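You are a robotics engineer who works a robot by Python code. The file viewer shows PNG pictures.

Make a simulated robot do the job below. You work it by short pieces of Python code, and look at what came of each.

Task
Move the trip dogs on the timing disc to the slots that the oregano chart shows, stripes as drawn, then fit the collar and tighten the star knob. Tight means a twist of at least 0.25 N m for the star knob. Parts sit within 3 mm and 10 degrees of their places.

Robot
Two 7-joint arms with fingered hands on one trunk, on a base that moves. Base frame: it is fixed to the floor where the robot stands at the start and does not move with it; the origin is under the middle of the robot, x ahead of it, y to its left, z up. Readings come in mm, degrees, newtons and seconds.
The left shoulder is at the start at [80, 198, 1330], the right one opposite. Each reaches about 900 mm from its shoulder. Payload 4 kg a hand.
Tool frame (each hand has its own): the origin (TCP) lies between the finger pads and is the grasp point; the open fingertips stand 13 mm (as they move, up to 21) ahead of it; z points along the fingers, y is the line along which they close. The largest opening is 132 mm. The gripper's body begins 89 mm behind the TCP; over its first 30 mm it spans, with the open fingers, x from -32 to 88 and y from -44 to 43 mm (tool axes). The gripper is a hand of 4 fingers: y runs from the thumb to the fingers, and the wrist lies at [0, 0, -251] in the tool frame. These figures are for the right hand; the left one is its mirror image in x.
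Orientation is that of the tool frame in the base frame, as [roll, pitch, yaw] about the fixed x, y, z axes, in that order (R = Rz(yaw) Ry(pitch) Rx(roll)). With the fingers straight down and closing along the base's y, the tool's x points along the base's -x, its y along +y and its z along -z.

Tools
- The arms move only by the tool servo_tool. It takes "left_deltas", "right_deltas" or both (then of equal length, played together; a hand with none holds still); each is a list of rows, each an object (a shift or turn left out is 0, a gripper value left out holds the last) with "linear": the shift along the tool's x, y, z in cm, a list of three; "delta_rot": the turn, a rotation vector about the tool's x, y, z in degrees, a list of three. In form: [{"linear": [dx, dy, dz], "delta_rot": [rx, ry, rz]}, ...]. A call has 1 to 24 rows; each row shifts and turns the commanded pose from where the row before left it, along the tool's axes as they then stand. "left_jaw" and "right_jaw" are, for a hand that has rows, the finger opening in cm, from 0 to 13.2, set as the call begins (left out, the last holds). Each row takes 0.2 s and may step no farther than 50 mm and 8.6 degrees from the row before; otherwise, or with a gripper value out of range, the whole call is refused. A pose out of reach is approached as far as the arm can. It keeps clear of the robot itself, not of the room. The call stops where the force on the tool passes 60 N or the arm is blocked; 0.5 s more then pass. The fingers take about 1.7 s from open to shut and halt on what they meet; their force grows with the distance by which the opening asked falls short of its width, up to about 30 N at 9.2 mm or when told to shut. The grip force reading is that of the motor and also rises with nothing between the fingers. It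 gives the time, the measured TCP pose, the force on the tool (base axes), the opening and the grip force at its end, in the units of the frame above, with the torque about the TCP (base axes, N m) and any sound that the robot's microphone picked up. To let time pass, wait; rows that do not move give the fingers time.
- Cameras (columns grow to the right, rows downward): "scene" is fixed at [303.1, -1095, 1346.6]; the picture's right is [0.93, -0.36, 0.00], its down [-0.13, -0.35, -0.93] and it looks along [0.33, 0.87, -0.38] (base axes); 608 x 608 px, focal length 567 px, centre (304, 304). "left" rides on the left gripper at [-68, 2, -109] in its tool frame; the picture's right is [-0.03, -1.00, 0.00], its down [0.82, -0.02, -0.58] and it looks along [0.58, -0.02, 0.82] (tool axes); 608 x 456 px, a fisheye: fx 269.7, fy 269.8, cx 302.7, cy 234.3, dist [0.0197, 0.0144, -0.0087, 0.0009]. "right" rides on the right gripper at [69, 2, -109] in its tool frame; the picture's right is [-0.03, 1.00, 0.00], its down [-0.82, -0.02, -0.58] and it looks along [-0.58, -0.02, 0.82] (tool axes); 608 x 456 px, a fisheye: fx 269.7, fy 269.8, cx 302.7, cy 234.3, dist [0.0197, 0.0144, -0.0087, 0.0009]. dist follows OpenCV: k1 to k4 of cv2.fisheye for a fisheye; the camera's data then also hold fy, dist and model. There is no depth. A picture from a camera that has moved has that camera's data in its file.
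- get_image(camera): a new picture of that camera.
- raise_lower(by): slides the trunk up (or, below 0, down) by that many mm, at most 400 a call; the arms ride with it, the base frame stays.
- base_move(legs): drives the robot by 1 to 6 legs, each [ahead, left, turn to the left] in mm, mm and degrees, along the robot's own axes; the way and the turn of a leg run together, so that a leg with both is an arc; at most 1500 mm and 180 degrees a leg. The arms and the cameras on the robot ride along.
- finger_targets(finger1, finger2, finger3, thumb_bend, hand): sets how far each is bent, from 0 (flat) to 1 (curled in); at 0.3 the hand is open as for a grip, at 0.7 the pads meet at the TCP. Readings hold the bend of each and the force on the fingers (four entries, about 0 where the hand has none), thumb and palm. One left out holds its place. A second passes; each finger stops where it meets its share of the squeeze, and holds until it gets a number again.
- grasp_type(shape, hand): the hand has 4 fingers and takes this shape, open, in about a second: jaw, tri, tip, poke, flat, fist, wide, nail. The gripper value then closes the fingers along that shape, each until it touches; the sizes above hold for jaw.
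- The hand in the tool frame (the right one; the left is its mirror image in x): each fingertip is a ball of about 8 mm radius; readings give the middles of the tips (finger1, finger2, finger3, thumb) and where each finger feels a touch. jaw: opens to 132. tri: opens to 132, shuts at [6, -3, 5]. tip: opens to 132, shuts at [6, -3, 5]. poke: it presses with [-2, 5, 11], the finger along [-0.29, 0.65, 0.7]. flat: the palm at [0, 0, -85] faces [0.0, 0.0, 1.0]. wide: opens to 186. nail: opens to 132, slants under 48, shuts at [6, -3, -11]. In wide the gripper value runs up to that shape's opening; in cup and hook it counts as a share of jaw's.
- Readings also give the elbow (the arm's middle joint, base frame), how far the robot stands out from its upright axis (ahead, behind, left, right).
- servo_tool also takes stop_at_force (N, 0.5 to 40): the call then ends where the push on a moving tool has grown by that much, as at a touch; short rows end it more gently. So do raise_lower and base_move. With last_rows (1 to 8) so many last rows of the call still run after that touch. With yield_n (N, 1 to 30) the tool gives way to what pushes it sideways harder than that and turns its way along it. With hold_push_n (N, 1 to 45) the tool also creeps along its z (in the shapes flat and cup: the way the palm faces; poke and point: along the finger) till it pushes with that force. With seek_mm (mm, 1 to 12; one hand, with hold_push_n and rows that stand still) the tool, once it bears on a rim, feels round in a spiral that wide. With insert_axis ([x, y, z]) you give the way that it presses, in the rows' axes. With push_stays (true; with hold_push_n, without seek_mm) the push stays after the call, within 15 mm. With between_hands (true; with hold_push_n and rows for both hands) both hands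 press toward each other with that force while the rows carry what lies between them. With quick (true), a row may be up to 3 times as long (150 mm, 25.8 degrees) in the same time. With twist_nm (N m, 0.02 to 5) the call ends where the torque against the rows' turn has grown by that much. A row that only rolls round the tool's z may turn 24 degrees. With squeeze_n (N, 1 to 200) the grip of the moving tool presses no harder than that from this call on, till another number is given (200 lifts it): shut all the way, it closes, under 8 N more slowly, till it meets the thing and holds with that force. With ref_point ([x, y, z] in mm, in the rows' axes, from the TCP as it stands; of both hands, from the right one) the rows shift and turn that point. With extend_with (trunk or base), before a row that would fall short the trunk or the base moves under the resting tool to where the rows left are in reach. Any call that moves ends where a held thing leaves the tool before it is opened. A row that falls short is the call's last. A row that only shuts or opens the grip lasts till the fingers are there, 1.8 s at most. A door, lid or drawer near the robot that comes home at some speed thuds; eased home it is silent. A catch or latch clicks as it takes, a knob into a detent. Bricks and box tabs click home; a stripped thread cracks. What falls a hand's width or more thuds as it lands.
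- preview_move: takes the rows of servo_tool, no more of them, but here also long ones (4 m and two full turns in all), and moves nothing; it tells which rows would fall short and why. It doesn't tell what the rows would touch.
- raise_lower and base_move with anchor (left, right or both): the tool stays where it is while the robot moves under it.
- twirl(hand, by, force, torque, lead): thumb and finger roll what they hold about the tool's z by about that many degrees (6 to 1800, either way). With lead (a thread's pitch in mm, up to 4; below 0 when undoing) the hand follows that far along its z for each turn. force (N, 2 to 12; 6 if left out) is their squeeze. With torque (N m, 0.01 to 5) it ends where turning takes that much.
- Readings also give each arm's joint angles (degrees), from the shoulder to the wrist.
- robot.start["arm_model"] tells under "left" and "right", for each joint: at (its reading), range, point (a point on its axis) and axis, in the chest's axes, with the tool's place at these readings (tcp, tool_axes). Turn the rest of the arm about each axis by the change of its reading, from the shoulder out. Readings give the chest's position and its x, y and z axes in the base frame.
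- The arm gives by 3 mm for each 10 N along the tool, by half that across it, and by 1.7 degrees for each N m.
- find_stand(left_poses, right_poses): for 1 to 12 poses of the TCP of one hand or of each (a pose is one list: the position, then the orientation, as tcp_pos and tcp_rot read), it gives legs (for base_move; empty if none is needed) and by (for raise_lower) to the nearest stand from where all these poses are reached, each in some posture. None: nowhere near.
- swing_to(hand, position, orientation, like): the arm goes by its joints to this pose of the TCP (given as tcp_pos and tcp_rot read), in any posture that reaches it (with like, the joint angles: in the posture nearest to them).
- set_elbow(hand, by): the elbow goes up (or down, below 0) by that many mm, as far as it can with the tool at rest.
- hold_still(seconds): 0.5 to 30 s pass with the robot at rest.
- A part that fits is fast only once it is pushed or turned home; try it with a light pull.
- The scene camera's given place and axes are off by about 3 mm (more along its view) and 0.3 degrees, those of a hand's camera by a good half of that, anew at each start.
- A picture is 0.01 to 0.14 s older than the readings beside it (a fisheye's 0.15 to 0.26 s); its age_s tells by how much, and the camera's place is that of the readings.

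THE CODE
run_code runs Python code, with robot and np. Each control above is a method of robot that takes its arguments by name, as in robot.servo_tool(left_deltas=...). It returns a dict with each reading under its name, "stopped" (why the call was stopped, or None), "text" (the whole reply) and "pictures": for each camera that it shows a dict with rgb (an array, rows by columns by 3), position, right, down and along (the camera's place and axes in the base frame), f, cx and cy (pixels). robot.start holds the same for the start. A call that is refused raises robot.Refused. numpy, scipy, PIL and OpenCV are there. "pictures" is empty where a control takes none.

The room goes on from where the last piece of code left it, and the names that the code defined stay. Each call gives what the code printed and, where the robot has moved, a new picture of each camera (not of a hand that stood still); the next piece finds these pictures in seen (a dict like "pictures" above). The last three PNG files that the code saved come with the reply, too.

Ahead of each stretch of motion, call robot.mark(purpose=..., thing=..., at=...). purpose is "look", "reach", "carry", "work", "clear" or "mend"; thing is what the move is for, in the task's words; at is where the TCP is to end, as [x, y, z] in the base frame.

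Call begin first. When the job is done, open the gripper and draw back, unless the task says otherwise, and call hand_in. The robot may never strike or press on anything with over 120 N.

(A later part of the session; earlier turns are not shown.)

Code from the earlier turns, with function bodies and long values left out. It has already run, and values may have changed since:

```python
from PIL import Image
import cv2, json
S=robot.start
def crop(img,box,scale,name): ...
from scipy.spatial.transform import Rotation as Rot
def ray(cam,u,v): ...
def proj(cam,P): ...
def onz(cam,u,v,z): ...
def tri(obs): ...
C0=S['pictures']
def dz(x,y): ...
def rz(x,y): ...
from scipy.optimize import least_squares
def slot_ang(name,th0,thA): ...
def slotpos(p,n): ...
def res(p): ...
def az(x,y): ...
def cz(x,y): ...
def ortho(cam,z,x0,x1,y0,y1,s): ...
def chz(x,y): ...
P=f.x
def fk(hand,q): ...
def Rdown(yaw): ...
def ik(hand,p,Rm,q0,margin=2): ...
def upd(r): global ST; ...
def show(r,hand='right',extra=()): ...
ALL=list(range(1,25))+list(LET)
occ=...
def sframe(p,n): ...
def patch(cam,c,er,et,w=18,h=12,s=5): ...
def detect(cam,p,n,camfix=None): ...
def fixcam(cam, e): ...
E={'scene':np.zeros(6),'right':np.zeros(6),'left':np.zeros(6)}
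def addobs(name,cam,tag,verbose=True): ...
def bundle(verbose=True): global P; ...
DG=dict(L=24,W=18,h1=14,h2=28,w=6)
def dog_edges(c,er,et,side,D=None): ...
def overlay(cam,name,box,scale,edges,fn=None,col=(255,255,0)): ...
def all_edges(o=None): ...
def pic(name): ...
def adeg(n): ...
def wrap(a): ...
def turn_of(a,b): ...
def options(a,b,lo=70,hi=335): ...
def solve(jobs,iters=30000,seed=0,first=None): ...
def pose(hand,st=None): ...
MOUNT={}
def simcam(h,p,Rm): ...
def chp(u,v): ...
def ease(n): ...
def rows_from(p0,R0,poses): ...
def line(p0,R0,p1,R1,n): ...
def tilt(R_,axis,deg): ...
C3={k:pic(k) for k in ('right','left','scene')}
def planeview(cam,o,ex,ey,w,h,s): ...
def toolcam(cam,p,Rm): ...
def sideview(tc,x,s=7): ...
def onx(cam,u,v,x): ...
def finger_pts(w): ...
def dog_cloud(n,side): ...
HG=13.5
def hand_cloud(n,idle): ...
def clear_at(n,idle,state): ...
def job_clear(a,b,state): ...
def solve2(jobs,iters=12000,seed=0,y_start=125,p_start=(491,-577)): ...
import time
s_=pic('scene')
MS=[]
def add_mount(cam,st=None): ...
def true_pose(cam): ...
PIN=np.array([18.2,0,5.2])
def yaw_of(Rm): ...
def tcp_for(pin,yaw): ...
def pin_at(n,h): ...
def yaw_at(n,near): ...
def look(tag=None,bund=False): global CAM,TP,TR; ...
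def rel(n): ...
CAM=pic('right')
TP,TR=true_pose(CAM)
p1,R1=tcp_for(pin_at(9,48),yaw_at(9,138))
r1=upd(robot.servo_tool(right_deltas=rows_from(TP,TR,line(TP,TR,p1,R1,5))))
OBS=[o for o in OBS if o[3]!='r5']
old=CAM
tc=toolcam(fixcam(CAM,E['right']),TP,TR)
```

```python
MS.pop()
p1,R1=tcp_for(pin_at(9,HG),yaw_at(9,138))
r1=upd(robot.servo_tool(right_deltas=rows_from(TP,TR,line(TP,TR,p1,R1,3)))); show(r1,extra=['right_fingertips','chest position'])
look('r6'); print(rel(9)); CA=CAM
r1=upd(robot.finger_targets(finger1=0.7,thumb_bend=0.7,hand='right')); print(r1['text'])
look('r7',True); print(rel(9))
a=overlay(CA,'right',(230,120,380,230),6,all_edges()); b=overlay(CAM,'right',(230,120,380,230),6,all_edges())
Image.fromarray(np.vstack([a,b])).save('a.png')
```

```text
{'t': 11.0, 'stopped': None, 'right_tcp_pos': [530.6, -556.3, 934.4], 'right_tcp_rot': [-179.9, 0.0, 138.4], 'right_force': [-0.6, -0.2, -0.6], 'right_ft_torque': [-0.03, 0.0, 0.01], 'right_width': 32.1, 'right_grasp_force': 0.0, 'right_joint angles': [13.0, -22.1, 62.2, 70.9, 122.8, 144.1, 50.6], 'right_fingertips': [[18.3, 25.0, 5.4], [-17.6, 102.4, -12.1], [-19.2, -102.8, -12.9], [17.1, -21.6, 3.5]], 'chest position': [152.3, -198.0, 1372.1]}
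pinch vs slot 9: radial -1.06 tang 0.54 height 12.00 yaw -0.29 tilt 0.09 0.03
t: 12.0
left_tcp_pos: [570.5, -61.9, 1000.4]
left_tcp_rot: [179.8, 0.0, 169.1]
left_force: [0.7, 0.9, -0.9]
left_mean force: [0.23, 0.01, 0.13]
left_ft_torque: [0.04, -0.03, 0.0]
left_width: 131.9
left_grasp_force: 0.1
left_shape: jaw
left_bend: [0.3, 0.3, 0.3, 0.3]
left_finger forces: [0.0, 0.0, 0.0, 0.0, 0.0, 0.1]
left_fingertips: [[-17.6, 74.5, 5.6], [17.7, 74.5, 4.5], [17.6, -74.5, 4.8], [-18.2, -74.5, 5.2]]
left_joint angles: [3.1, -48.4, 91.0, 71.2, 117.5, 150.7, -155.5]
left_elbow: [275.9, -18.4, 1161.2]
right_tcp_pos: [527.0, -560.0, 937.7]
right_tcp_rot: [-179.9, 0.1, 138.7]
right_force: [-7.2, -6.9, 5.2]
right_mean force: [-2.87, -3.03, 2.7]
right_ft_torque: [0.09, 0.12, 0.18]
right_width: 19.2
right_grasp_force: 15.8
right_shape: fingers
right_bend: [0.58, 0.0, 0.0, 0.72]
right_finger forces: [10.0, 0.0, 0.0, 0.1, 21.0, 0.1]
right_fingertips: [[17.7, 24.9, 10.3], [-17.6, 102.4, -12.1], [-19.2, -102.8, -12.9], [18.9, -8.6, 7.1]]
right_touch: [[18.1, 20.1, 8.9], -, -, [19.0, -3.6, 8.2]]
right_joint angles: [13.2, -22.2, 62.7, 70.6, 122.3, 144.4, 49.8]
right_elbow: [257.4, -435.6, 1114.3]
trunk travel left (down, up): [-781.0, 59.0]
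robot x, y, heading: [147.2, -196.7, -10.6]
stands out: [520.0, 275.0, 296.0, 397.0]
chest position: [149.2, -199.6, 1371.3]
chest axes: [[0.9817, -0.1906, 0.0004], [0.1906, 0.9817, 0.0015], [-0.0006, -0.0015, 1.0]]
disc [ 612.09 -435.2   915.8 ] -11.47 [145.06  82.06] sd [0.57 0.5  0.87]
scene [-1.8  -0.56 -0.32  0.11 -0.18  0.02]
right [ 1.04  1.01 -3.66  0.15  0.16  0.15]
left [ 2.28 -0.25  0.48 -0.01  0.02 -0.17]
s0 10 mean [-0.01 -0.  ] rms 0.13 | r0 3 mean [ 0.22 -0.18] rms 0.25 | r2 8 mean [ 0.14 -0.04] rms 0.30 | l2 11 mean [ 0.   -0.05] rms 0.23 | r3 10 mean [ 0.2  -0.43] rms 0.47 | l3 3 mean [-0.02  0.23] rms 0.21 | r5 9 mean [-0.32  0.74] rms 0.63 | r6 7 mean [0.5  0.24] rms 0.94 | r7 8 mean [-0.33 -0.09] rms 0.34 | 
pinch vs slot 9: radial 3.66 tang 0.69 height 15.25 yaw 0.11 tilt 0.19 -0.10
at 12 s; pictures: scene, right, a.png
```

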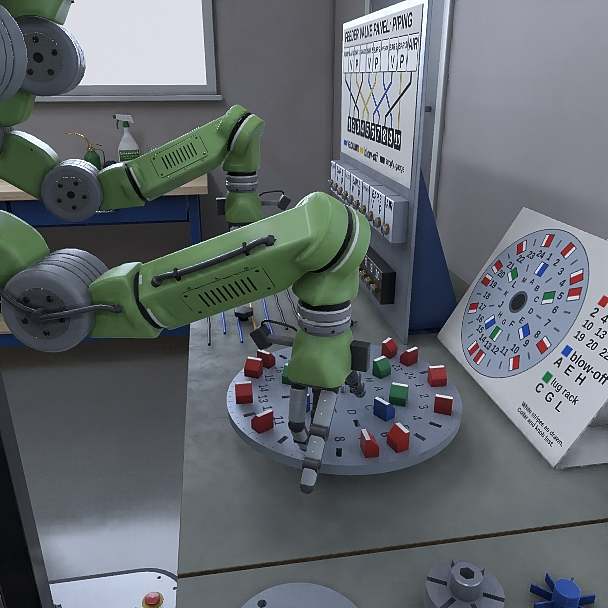

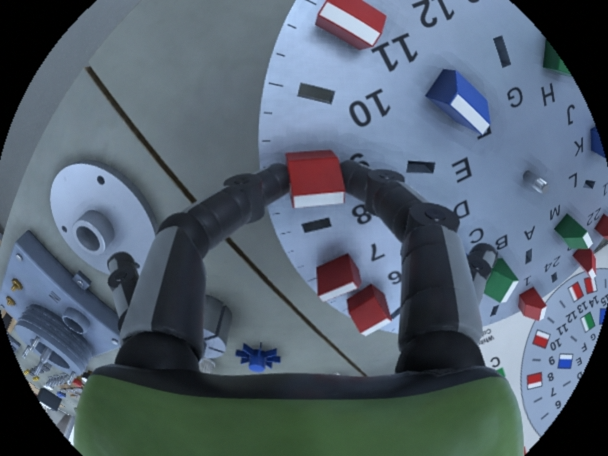

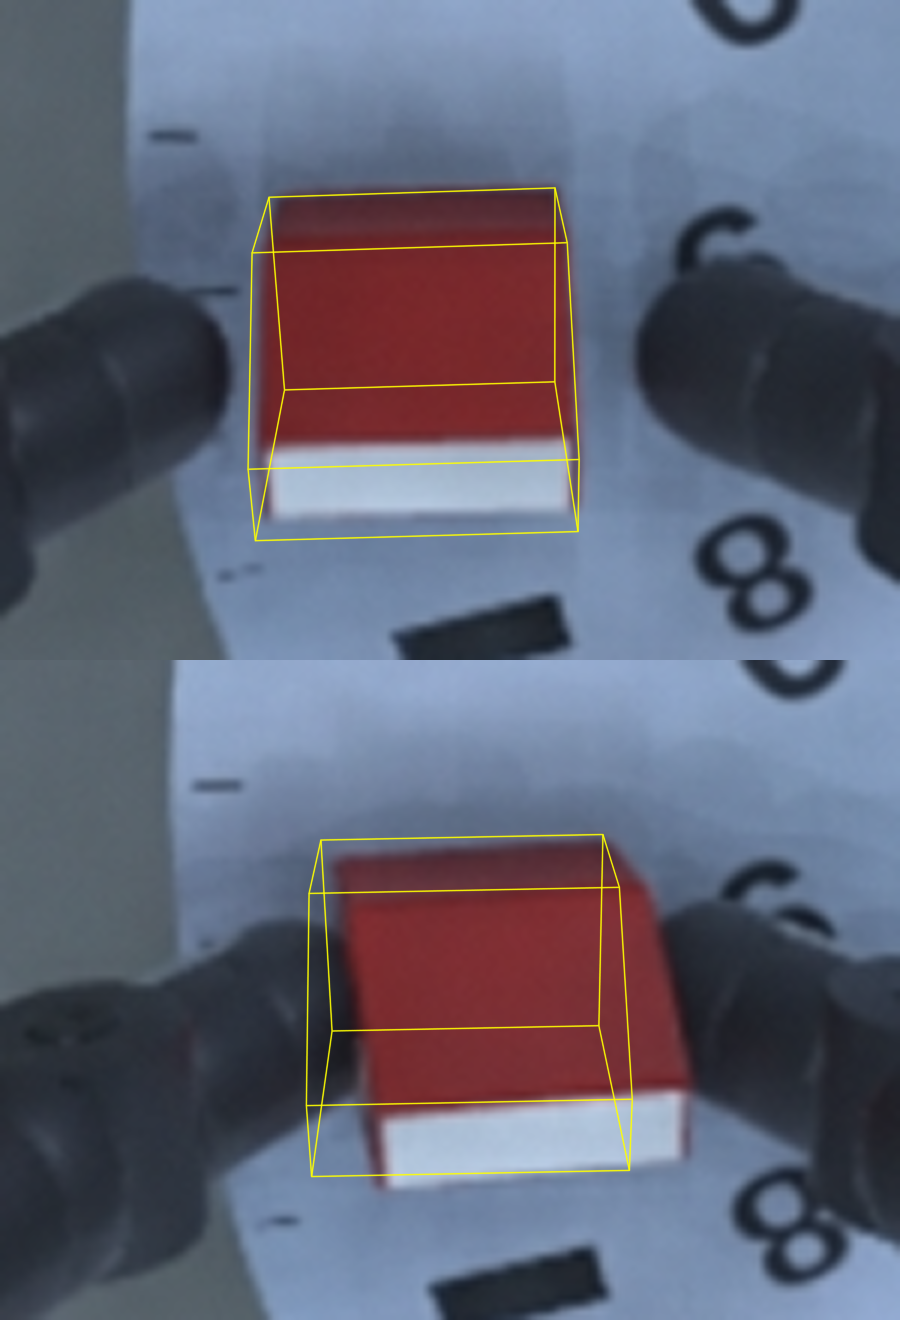

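```python
OBS=[o for o in OBS if o[3] not in('r6','r7')]; MS=MS[:-2]
robot.mark(purpose='mend',thing='centre the pinch on the red trip dog in slot 9',at=[530,-556,935])
r1=upd(robot.finger_targets(finger1=0.7,thumb_bend=0.63,hand='right'))
FX=['right_mean force','right_bend','right_finger forces','right_fingertips','right_touch']
show(r1,extra=FX)
time.sleep(0.8)
look('r7',True); print(rel(9))
overlay(CAM,'right',(230,120,380,230),7,all_edges(),'a.png');
```

```text
Traceback (most recent call last):
  File "code25", line 6, in <module>
    show(r1,extra=FX)
    ~~~~^^^^^^^^^^^^^
  File "code7", line 10, in show
    print({k:(np.array(r[k]).tolist() if k in r and r[k] is not None else None) for k in ks})
              ~~~~~~~~^^^^^^
ValueError: setting an array element with a sequence. The requested array has an inhomogeneous shape after 1 dimensions. The detected shape was (4,) + inhomogeneous part.
at 13 s; pictures: scene, right
```

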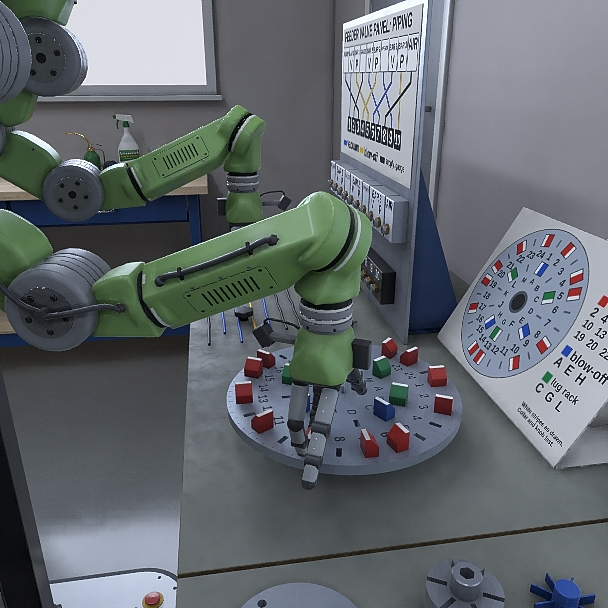

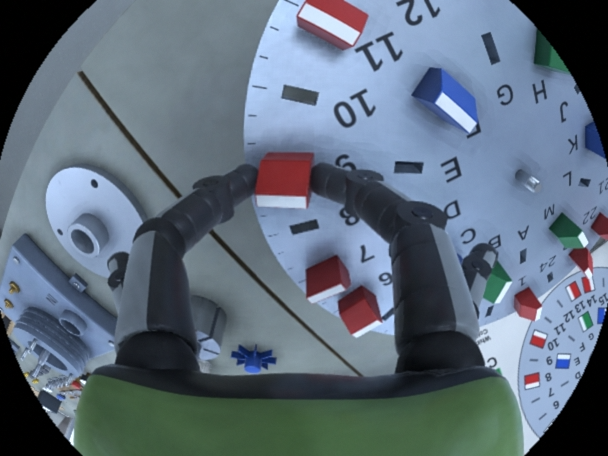

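```python
def show(r,hand='right',extra=()):
    ks=['t','stopped']+[hand+'_'+k for k in ('tcp_pos','tcp_rot','force','ft_torque','width','grasp_force','joint angles')]+list(extra)
    print('; '.join('%s %s'%(k.replace(hand+'_',''),(r[k].tolist() if isinstance(r[k],np.ndarray) else r[k])) for k in ks if k in r))
print(r1['text'])
look('r7',True); print(rel(9))
overlay(CAM,'right',(230,120,380,230),7,all_edges(),'a.png');
```

```text
t: 13.3
left_tcp_pos: [572.3, -58.2, 998.6]
left_tcp_rot: [180.0, -0.1, 169.1]
left_force: [0.5, -0.8, -0.4]
left_mean force: [-0.22, -0.14, -0.07]
left_ft_torque: [-0.02, -0.02, -0.04]
left_width: 131.9
left_grasp_force: 0.0
left_shape: jaw
left_bend: [0.3, 0.3, 0.3, 0.3]
left_finger forces: [0.0, 0.0, 0.0, 0.1, 0.0, 0.0]
left_fingertips: [[-17.6, 74.5, 5.6], [17.7, 74.5, 4.5], [17.6, -74.5, 4.8], [-18.2, -74.5, 5.2]]
left_joint angles: [3.1, -48.7, 91.1, 71.4, 117.5, 150.8, -155.6]
left_elbow: [277.6, -19.1, 1160.1]
right_tcp_pos: [532.6, -554.2, 936.2]
right_tcp_rot: [180.0, 0.1, 138.2]
right_force: [5.2, 5.5, 0.9]
right_mean force: [1.14, 1.27, 2.4]
right_ft_torque: [0.05, -0.04, -0.14]
right_width: 21.6
right_grasp_force: 4.7
right_shape: fingers
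right_bend: [0.68, 0.0, 0.0, 0.4]
right_finger forces: [7.8, 0.1, 0.1, 0.0, 0.9, 0.0]
right_fingertips: [[18.1, 10.4, 6.1], [-17.6, 102.4, -12.1], [-19.2, -102.8, -12.9], [19.2, -26.2, 9.0]]
right_touch: [[18.2, 6.2, 7.1], -, -, [18.6, -18.5, 7.0]]
right_joint angles: [12.8, -22.1, 62.3, 71.0, 122.9, 144.4, 50.8]
right_elbow: [256.3, -434.7, 1111.7]
trunk travel left (down, up): [-781.0, 59.0]
robot x, y, heading: [147.3, -196.5, -10.5]
stands out: [524.0, 275.0, 299.0, 390.0]
chest position: [151.8, -196.0, 1372.0]
chest axes: [[0.9818, -0.1897, -0.002], [0.1897, 0.9818, -0.0011], [0.0022, 0.0007, 1.0]]
disc [ 611.92 -435.69  915.15] -11.5 [145.09  82.08] sd [0.57 0.5  0.86]
scene [-2.02 -0.17 -0.76  0.08 -0.16  0.04]
right [ 0.35  0.25 -2.49  0.11  0.24  0.16]
left [ 2.79 -0.59  0.98 -0.01  0.   -0.16]
s0 10 mean [-0.01 -0.  ] rms 0.13 | r0 3 mean [ 0.1  -0.01] rms 0.19 | r2 8 mean [ 0.16 -0.  ] rms 0.33 | l2 11 mean [ 0.   -0.03] rms 0.22 | r3 10 mean [ 0.18 -0.34] rms 0.40 | l3 3 mean [-0.04  0.15] rms 0.18 | r5 9 mean [-0.13  1.03] rms 0.79 | r7 8 mean [-0.28 -0.33] rms 0.54 | 
pinch vs slot 9: radial -4.75 tang 0.11 height 14.79 yaw -0.41 tilt -0.13 -0.06
at 13 s; pictures: a.png
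```

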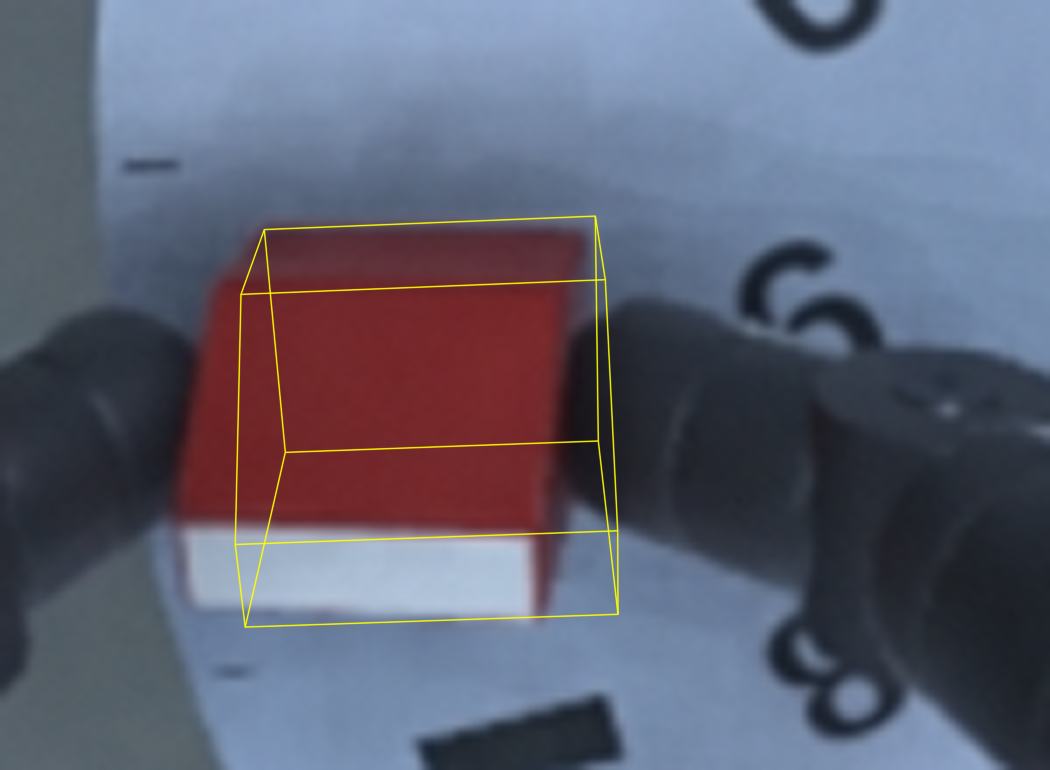

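```python
OBS=[o for o in OBS if o[3] not in('r6','r7')]; MS=MS[:-1]
r1=upd(robot.hold_still(seconds=1.0)); show(r1,extra=FX)
```

```text
t 14.3; stopped None; tcp_pos [532.3, -554.0, 935.3]; tcp_rot [180.0, 0.1, 138.2]; force [4.4, 3.5, -0.1]; ft_torque [0.07, -0.02, -0.12]; width 19.9; grasp_force 8.4; joint angles [12.9, -22.1, 62.2, 71.1, 123.0, 144.3, 50.8]; mean force [3.98, 4.35, 0.83]; bend [0.67, 0.0, 0.0, 0.63]; finger forces [11.5, 0.0, 0.0, 0.1, 5.7, 0.0]; fingertips [[18.1, 11.7, 5.3], [-17.6, 102.4, -12.1], [-19.2, -102.8, -12.9], [18.9, -23.6, 6.7]]; touch [[17.9, 6.8, 7.2], None, None, [18.7, -17.4, 5.5]]
at 14 s; pictures: scene
```

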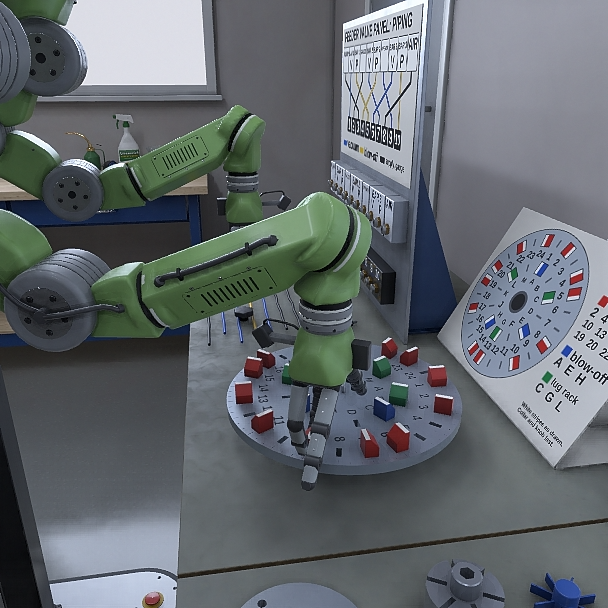

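```python
r1=upd(robot.finger_targets(thumb_bend=0.66,hand='right')); show(r1,extra=FX)
time.sleep(0.6)
look(); print(rel(9))
overlay(CAM,'right',(230,120,380,230),7,all_edges(),'a.png');
```

```text
t 15.1; stopped None; tcp_pos [529.1, -557.0, 935.2]; tcp_rot [-179.8, 0.0, 138.3]; force [-3.4, -1.6, 2.5]; ft_torque [0.03, 0.07, 0.05]; width 18.6; grasp_force 16.6; joint angles [13.1, -22.1, 62.3, 70.8, 122.6, 144.2, 50.4]; mean force [0.76, 1.02, 1.23]; bend [0.62, 0.0, 0.0, 0.68]; finger forces [14.8, 0.0, 0.1, 0.0, 18.5, 0.0]; fingertips [[17.5, 20.3, 8.2], [-17.6, 102.4, -12.1], [-19.2, -102.8, -12.9], [17.5, -13.9, 6.4]]; touch [[17.8, 15.4, 7.5], None, None, [18.3, -8.4, 6.6]]
pinch vs slot 9: radial 0.90 tang 0.15 height 15.06 yaw -0.20 tilt 0.24 -0.01
at 15 s; pictures: scene, right, a.png
```

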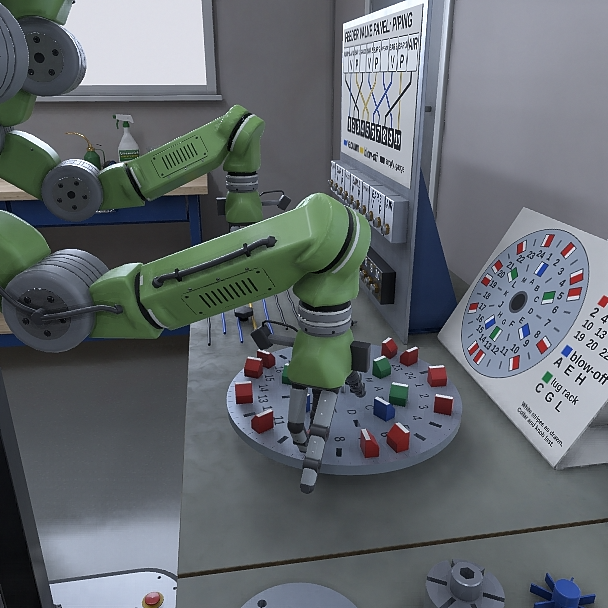

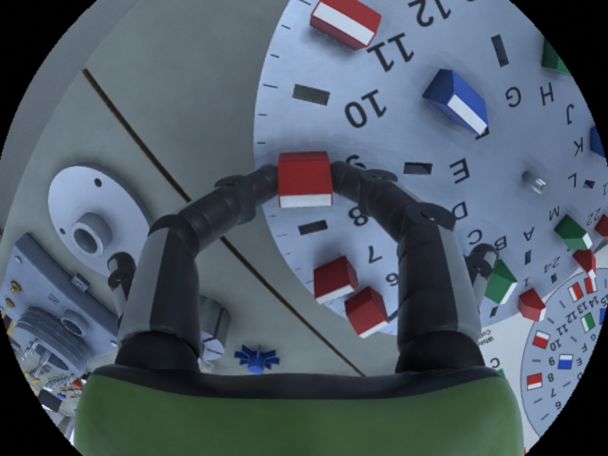

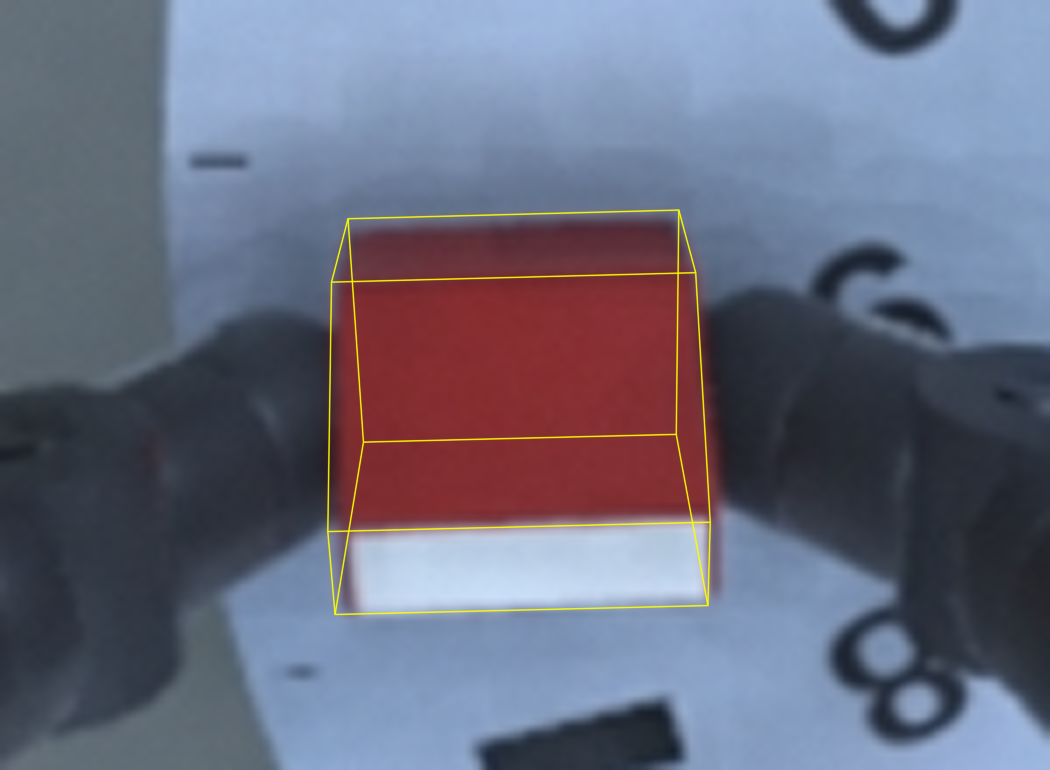

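```python
robot.mark(purpose='carry',thing='red trip dog from slot 9 to slot 8',at=tcp_for(pin_at(8,HG),yaw_at(8,153))[0].tolist())
r1=upd(robot.servo_tool(right_deltas=[{'linear':[0,0,-0.5]} for _ in range(5)],stop_at_force=15)); show(r1,extra=FX)
time.sleep(0.6)
look('r8',True); print(rel(9))
overlay(CAM,'right',(230,120,380,230),7,dog_edges(*[a+b for a,b in zip(sframe(P,9),([0,0,25],0,0))],'ccw'),'a.png');
s_=pic('scene'); crop(s_['rgb'],(270,380,370,480),9,'b.png')
```

```text
t 16.6; stopped None; tcp_pos [530.9, -556.6, 959.5]; tcp_rot [179.7, 0.2, 138.4]; force [0.9, 0.6, -1.0]; ft_torque [-0.01, 0.02, -0.02]; width 18.7; grasp_force 15.8; joint angles [13.3, -24.0, 67.9, 69.6, 119.3, 148.9, 46.4]; bend [0.6, 0.0, 0.0, 0.69]; finger forces [15.7, 0.1, 0.1, 0.1, 15.6, 0.0]; fingertips [[18.0, 22.7, 8.3], [-18.4, 103.0, -12.1], [-19.2, -102.8, -12.9], [17.3, -10.5, 5.4]]; touch [[18.1, 18.6, 7.6], None, None, [17.8, -6.8, 6.3]]
disc [ 611.58 -435.3   916.31] -11.46 [145.19  82.12] sd [0.59 0.57 0.82]
scene [-2.09 -0.75 -1.23  0.12 -0.19  0.02]
right [ 0.43  1.34 -2.76  0.27  0.32  0.17]
left [ 2.42  0.36  0.2  -0.04  0.01 -0.17]
s0 10 mean [-0.02 -0.  ] rms 0.13 | r0 3 mean [0.   0.23] rms 0.42 | r2 8 mean [ 0.31 -0.02] rms 0.43 | l2 11 mean [ 0.02 -0.04] rms 0.23 | r3 10 mean [ 0.13 -0.47] rms 0.49 | l3 3 mean [-0.09  0.25] rms 0.24 | r5 9 mean [-0.18  0.33] rms 0.46 | r8 6 mean [-0.7   0.38] rms 0.82 | 
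pinch vs slot 9: radial -0.10 tang -0.54 height 37.67 yaw -0.10 tilt -0.43 -0.17
at 17 s; pictures: scene, right, a.png, b.png
```

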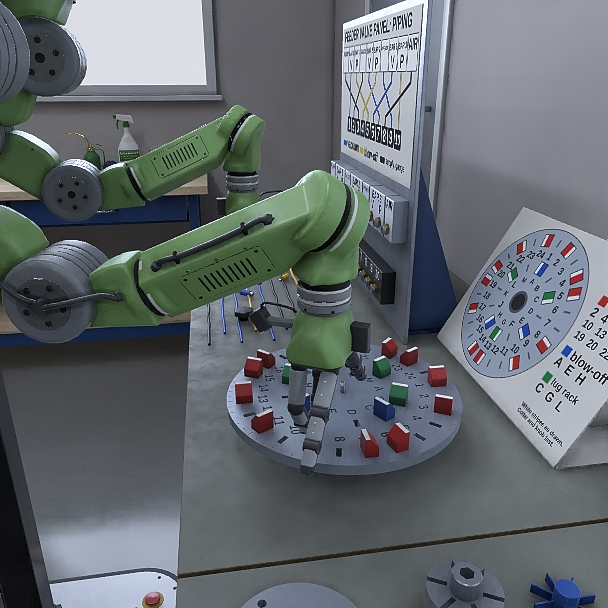

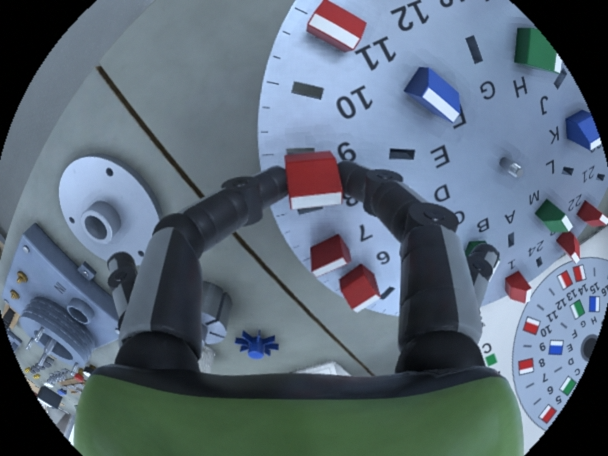

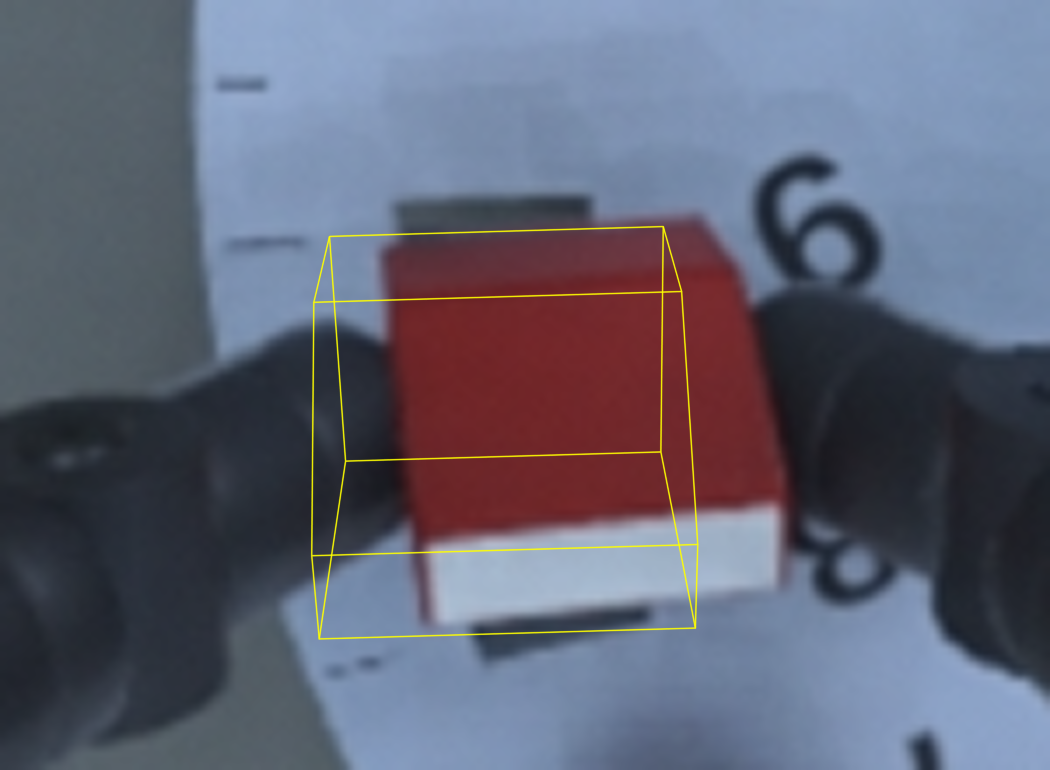

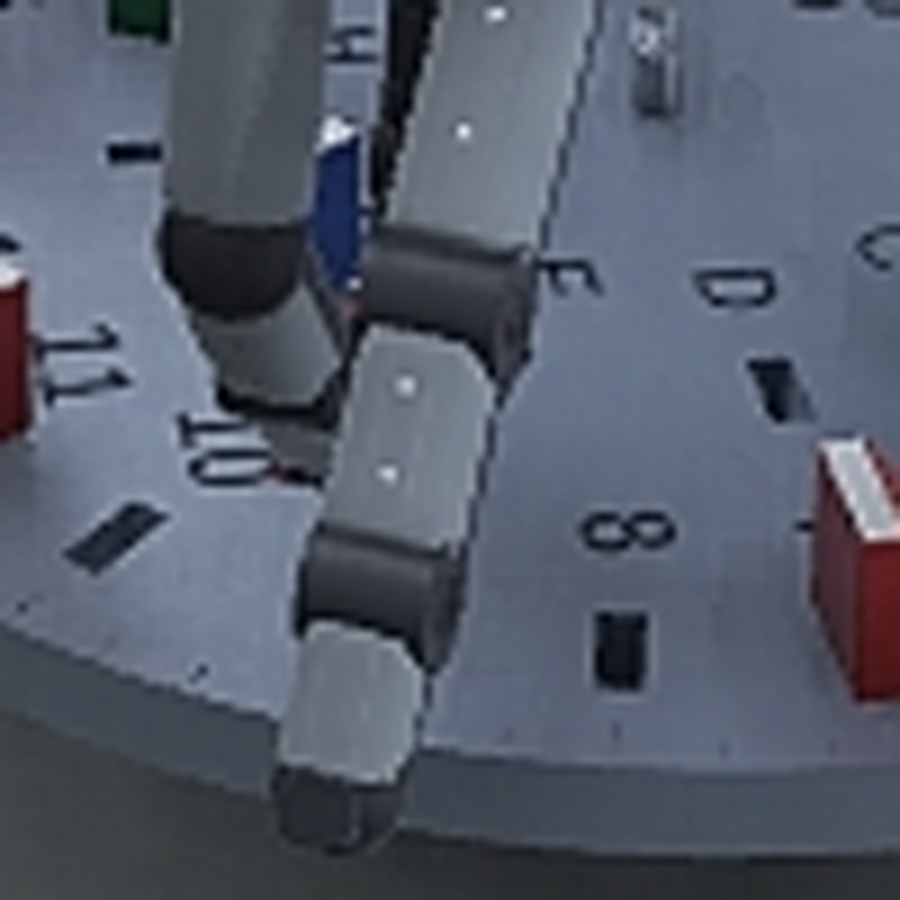

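```python
from scipy.ndimage import map_coordinates, gaussian_filter
P[5]=145.0; P[6]=82.0
def pnp(cam,verbose=False):
    cf=fixcam(cam,E['right']); e=np.zeros(6)
    for it in range(2):
        c2=fixcam(cf,e); ob={}
        for n in ALL:
            if n in occ: continue
            d=detect(cam,P,n,c2)
            if d is not None and abs(d[1][2]-17.7)<0.9 and abs(d[1][3]-7.7)<0.8: ob[n]=d[0]
        if not ob: return cf,{},e
        pts=np.array([slotpos(P,n) for n in ob]); uv=np.array(list(ob.values()))
        f=least_squares(lambda x:np.r_[((proj(fixcam(cf,x),pts)-uv)/0.2).ravel(),x/[.7,.7,.7,.15,.15,.15]],e,loss='soft_l1'); e=f.x
    if verbose:
        with np.printoptions(precision=2): print('pnp',list(ob),'corr',e,'rms %.2f'%(0.2*np.sqrt((f.fun[:-6]**2).mean())))
    return fixcam(cf,e),ob,e
def dog_model(D):
    # dog frame: x along the tongue, +y to the stripe side, z up, origin at the middle of its underside
    W,L,h1,h2,w=D['W'],D['L'],D['h1'],D['h2'],D['w']
    prof=np.array([(-W/2,0),(W/2,0),(W/2,h2),(W/2-w,h2),(-W/2,h1)])
    nrm=[]
    for k in range(5):
        d=prof[(k+1)%5]-prof[k]; n=np.array([0,d[1],-d[0]]); nrm.append(n/np.linalg.norm(n))
    ed=[]
    for k in range(5):
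        ed.append((np.r_[-L/2,prof[k]],np.r_[L/2,prof[k]],nrm[k-1],nrm[k],'top' if k in(2,3) else 'x'))
        for s in(-1,1): ed.append((np.r_[s*L/2,prof[k]],np.r_[s*L/2,prof[(k+1)%5]],nrm[k],np.array([s,0,0.]),'end' if k==2 else 's'))
    return ed
def dog_on(n,side,h=0):
    c,er,et=sframe(P,n); s=1 if side=='ccw' else -1
    return c+[0,0,h],np.array([er*s,et*s,[0,0,1]]).T
def chan(rgb,col):
    a=rgb.astype(float); R_,G_,B_=a[...,0],a[...,1],a[...,2]
    ch={'r':R_-(G_+B_)/2,'g':G_-(R_+B_)/2,'b':B_-(R_+G_)/2}[col]
    return ch,a.mean(2)
def dog_samples(cam,t,Rd,D):
    cp=Rd.T@(cam['position']-t); out=[]
    for i,(a,b,n1,n2,kind) in enumerate(dog_model(D)):
        v=cp-(a+b)/2; v/=np.linalg.norm(v); v1,v2=n1@v,n2@v
        if max(v1,v2)<0.0 or kind=='end': continue
        sil=min(v1,v2)<0
        if not sil and kind!='top': continue
        ln=np.linalg.norm(b-a); k=max(2,int(ln/2))
        for u in np.linspace(2.0/ln,1-2.0/ln,k): out.append((i,u,kind))
    return out
def pts_of(smp,t,Rd,D):
    M=dog_model(D); p=np.array([M[i][0]+(M[i][1]-M[i][0])*u for i,u,k in smp]); d=np.array([M[i][1]-M[i][0] for i,u,k in smp])
    d/=np.linalg.norm(d,axis=1)[:,None]
    return t+p@Rd.T,d@Rd.T
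def measure(cam,col,t,Rd,D,rng):
    ch,lum=chan(cam['rgb'],col); smp=dog_samples(cam,t,Rd,D); p,d=pts_of(smp,t,Rd,D)
    uv=proj(cam,p); tg=proj(cam,p+d*.5)-uv; ln=np.linalg.norm(tg,axis=1); tg/=ln[:,None]; nr=np.c_[-tg[:,1],tg[:,0]]
    cen=proj(cam,t+Rd@[0,0,13]); cst=proj(cam,t+Rd@[0,D['W']/2-D['w']/2,D['h2']]); ss=np.arange(-rng-1,rng+1.01,.25); res=[]
    for j,(i,u,kind) in enumerate(smp):
        if ln[j]<0.15: continue
        n=nr[j]*np.sign((uv[j]-(cst if kind=='top' else cen))@nr[j])
        img=lum if kind=='top' else ch
        prof=np.mean([map_coordinates(img,[(uv[j,1]+ss*n[1]+o*tg[j,1]),(uv[j,0]+ss*n[0]+o*tg[j,0])],order=1,mode='nearest') for o in(-1,0,1)],0)
        g=-(prof[8:]-prof[:-8]); s2=ss[4:-4]; k=int(np.argmax(g))
        if g[k]<(14 if kind=='top' else 7) or k in(0,len(g)-1): continue
        lo=max(0,k-6); hi=min(len(g),k+7); w=np.clip(g[lo:hi]-.5*g[k],0,None); s=(w*s2[lo:hi]).sum()/w.sum()
        res.append((smp[j],uv[j]+s*n,n))
    return res
def fit_dog(cam,col,t,Rd,D=None,sig=(3,3,1.5,5,5,5),rngs=(7,4,2.5,2.5),verbose=False):
    D=D or DG; t0,R0=t.copy(),Rd.copy(); x=np.zeros(6); piv=np.array([0,0,13.5])
    def app(x): 
        R_=R0@Rot.from_rotvec(np.radians(x[3:])).as_matrix(); return t0+R0@(piv+x[:3])-R_@piv,R_
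    for rng in rngs:
        m=measure(cam,col,*app(x),D,rng); smp=[a for a,b,c in m]; uv=np.array([b for a,b,c in m]); nr=np.array([c for a,b,c in m])
        def r_(x): return np.r_[((proj(cam,pts_of(smp,*app(x),D)[0])-uv)*nr).sum(1)/0.5,x/np.array(sig)]
        f=least_squares(r_,x,loss='soft_l1'); x=f.x
    if verbose:
        with np.printoptions(precision=2): print('dog',x,'n',len(m),'med %.2f'%(0.5*np.median(abs(f.fun[:-6]))),'sd',np.sqrt(np.diag(np.linalg.inv(f.jac.T@f.jac))))
    return (*app(x),m)
def draw(cam,box,scale,edges,pts=(),fn=None):
    x0,y0,x1,y1=box; im=cv2.resize(cam['rgb'][y0:y1,x0:x1],None,fx=scale,fy=scale,interpolation=cv2.INTER_CUBIC).copy()
    for a,b in edges:
        uv=(proj(cam,np.array([a,b]))-[x0,y0]+.5)*scale-.5
        cv2.line(im,tuple((uv[0]*16).astype(int).tolist()),tuple((uv[1]*16).astype(int).tolist()),(255,255,0),1,cv2.LINE_AA,4)
    for p in pts: cv2.circle(im,tuple(((p-[x0,y0]+.5)*scale-.5).round().astype(int).tolist()),2,(0,255,255),-1)
    if fn: Image.fromarray(im).save(fn)
    return im
def wire(t,Rd,D=None): return [(t+Rd@a,t+Rd@b) for a,b,*_ in dog_model(D or DG)]
# calibrate the dog's sizes on seated dogs
cams=[pnp(o[1],True)[0] for o in OBS if o[3] in('r3','r5','r8')]
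sets=[(cams[0],[9,11,'F']),(cams[1],[9,11,'F',7,'H']),(cams[2],[11,'F',7,'H'])]
keys=['L','W','h1','h2','w']; ids=[9,11,'F',7,'H']
def dpose(n,x):
    t,Rd=dog_on(n,occ[n][1]); return t+Rd@[x[0],x[1],0],Rd@Rot.from_euler('z',x[2],degrees=True).as_matrix()
x=np.r_[[DG[k] for k in keys],np.zeros(15)]
for it in range(3):
    D=dict(zip(keys,x[:5])); ms=[(c,n,measure(c,occ[n][0],*dpose(n,x[5+3*ids.index(n):]),D,2.5)) for c,ns in sets for n in ns]
    def r_(x):
        D=dict(zip(keys,x[:5])); o=[]
        for c,n,m in ms:
            o.append(((proj(c,pts_of([a for a,_,_ in m],*dpose(n,x[5+3*ids.index(n):]),D)[0])-np.array([b for _,b,_ in m]))*np.array([k for _,_,k in m])).sum(1)/.4)
        return np.r_[np.concatenate(o),x[5:]/.7]
    f=least_squares(r_,x,loss='soft_l1'); x=f.x
with np.printoptions(precision=2): print(x[:5],x[5:].reshape(-1,3),np.median(abs(f.fun))*.4)
```

```text
pnp [2, 8, 10, 20, 21, 24, 'A', 'D', 'E', 'L'] corr [ 0.78 -1.53 -0.67 -0.19 -0.12  0.03] rms 0.10
pnp [8, 10, 21, 24, 'A', 'E', 'G', 'J', 'L'] corr [-0.03 -0.5  -0.49 -0.15 -0.1   0.16] rms 0.10
pnp [10, 24, 'A', 'E', 'G', 'L'] corr [ 0.98 -0.39  0.98 -0.16 -0.19 -0.1 ] rms 0.16
[23.31 17.1  15.02 26.08  6.02] [[ 0.05  0.    0.01]
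 [-0.01  0.34 -0.25]
 [ 0.22  0.23 -0.37]
 [-0.06  0.23  0.61]
 [-0.25  0.5   1.55]] 0.21056561950206543
at 17 s; pictures: none, as the robot has not moved
```

```python
def bundle(verbose=True):
    global P
    RO=[o for o in OBS]
    def unpack(x): return np.array([x[0],x[1],x[2],x[3],x[3],145.,82.]),{'scene':x[4:10],'right':x[10:16],'left':x[16:22]}
    PT=None
    def r_(x):
        p,e=unpack(x); o=[]
        for i,(name,cam,ob,tag) in enumerate(RO):
            z=x[22+6*i:28+6*i]
            cf=fixcam(cam,e[name]+z); pts=np.array([slotpos(p,n) for n in ob])
            o.append(((proj(cf,pts)-np.array(list(ob.values())))/0.25).ravel())
            o.append(z/(np.array([.45,.45,.45,.07,.07,.07])*(0.01 if name=='scene' else 1)))
        o.append(e['scene']/[2,2,4,.25,.25,.25]); o.append(e['right']/[1.2,1.2,2,.15,.15,.15]); o.append(e['left']/[1.2,1.2,2,.15,.15,.15])
        return np.concatenate(o)
    x0=np.r_[P[:4],E['scene'],E['right'],E['left'],np.zeros(6*len(RO))]
    f=least_squares(r_,x0,loss='soft_l1',x_scale='jac',max_nfev=25); P,e=unpack(f.x); E.update(e)
    if verbose:
        with np.printoptions(precision=2): print('disc',P[:3],round(np.degrees(P[3]),2),'right mount',E['right'])
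bundle()
def dog_model(D):
    W,L,h1,h2=D['W'],D['L'],D['h1'],D['h2']
    prof=np.array([(-W/2,0),(W/2,0),(D['y1'],h2),(D['y0'],h2),(-W/2,h1)])
    nrm=[]
    for k in range(5):
        d=prof[(k+1)%5]-prof[k]; n=np.array([0,d[1],-d[0]]); nrm.append(n/np.linalg.norm(n))
    ed=[]
    for k in range(5):
        ed.append((np.r_[-L/2,prof[k]],np.r_[L/2,prof[k]],nrm[k-1],nrm[k],'top' if k in(2,3) else 'x'))
        for s in(-1,1): ed.append((np.r_[s*L/2,prof[k]],np.r_[s*L/2,prof[(k+1)%5]],nrm[k],np.array([s,0,0.]),'end' if k==2 else 's'))
    return ed
cams=[pnp(o[1],True)[0] for o in OBS if o[3] in('r3','r5','r8')]
sets=[(cams[0],[9,11,'F']),(cams[1],[9,11,'F',7,'H']),(cams[2],[11,'F',7,'H'])]
keys=['L','W','h1','h2','y0','y1']
x=np.r_[23.3,17.1,15,26.1,3,9,np.zeros(15)]
for it in range(3):
    D=dict(zip(keys,x[:6]),w=6); ms=[(c,n,measure(c,occ[n][0],*dpose(n,x[6+3*ids.index(n):]),D,2.5)) for c,ns in sets for n in ns]
    def r_(x):
        D=dict(zip(keys,x[:6]),w=6); o=[]
        for c,n,m in ms:
            o.append(((proj(c,pts_of([a for a,_,_ in m],*dpose(n,x[6+3*ids.index(n):]),D)[0])-np.array([b for _,b,_ in m]))*np.array([k for _,_,k in m])).sum(1)/.4)
        return np.r_[np.concatenate(o),x[6:]/.3]
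    f=least_squares(r_,x,loss='soft_l1'); x=f.x
with np.printoptions(precision=2): print(x[:6],x[6:].reshape(-1,3),np.median(abs(f.fun))*.4)
DF=dict(zip(keys,x[:6]),w=6)
cp,_,_=pnp(CAM,True)
t,Rd=dog_on(9,'ccw',24); t=t+TR@[0,5.5,0]
t,Rd,m=fit_dog(cp,'r',t,Rd,DF,verbose=True)
t9,R9=dog_on(9,'ccw'); print(R9.T@(t-t9),np.degrees(Rot.from_matrix(R9.T@Rd).as_rotvec()))
draw(cp,(250,130,380,230),8,wire(t,Rd,DF),[b for a,b,c in m],'a.png');
draw(cams[1],(260,0,480,200),6,sum([wire(*dpose(n,x[6+3*ids.index(n):]),DF) for n in ids],[]),[b for c,n,m in ms if c is cams[1] for a,b,_ in m],'b.png');
```

```text
disc [ 612.17 -435.02  915.62] -11.47 right mount [ 2.02  0.11 -3.23 -0.02  0.06  0.12]
pnp [2, 8, 10, 20, 21, 24, 'A', 'D', 'E', 'L'] corr [ 0.05 -0.83 -0.29  0.03  0.03  0.04] rms 0.07
pnp [8, 10, 21, 24, 'A', 'E', 'G', 'J', 'L'] corr [-0.73  0.2   0.23  0.    0.06  0.2 ] rms 0.10
pnp [10, 24, 'A', 'E', 'G', 'L'] corr [ 0.48  0.22  1.62 -0.08 -0.08 -0.11] rms 0.09
[23.37 17.42 14.76 25.93  2.41  8.33] [[ 0.01  0.17  0.05]
 [-0.03  0.21 -0.14]
 [ 0.13  0.16 -0.14]
 [-0.21 -0.08  0.58]
 [-0.26  0.63  1.39]] 0.1897611785707989
pnp [10, 24, 'A', 'E', 'G', 'L'] corr [ 0.48  0.22  1.62 -0.08 -0.08 -0.11] rms 0.09
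dog [ 0.15 -0.11  0.87  1.18 -5.36  2.91] n 61 med 0.11 sd [0.07 0.21 0.47 0.39 0.51 0.52]
[-4.1  0.2 25. ] [ 1.2 -5.4  2.9]
at 17 s; pictures: a.png, b.png
```

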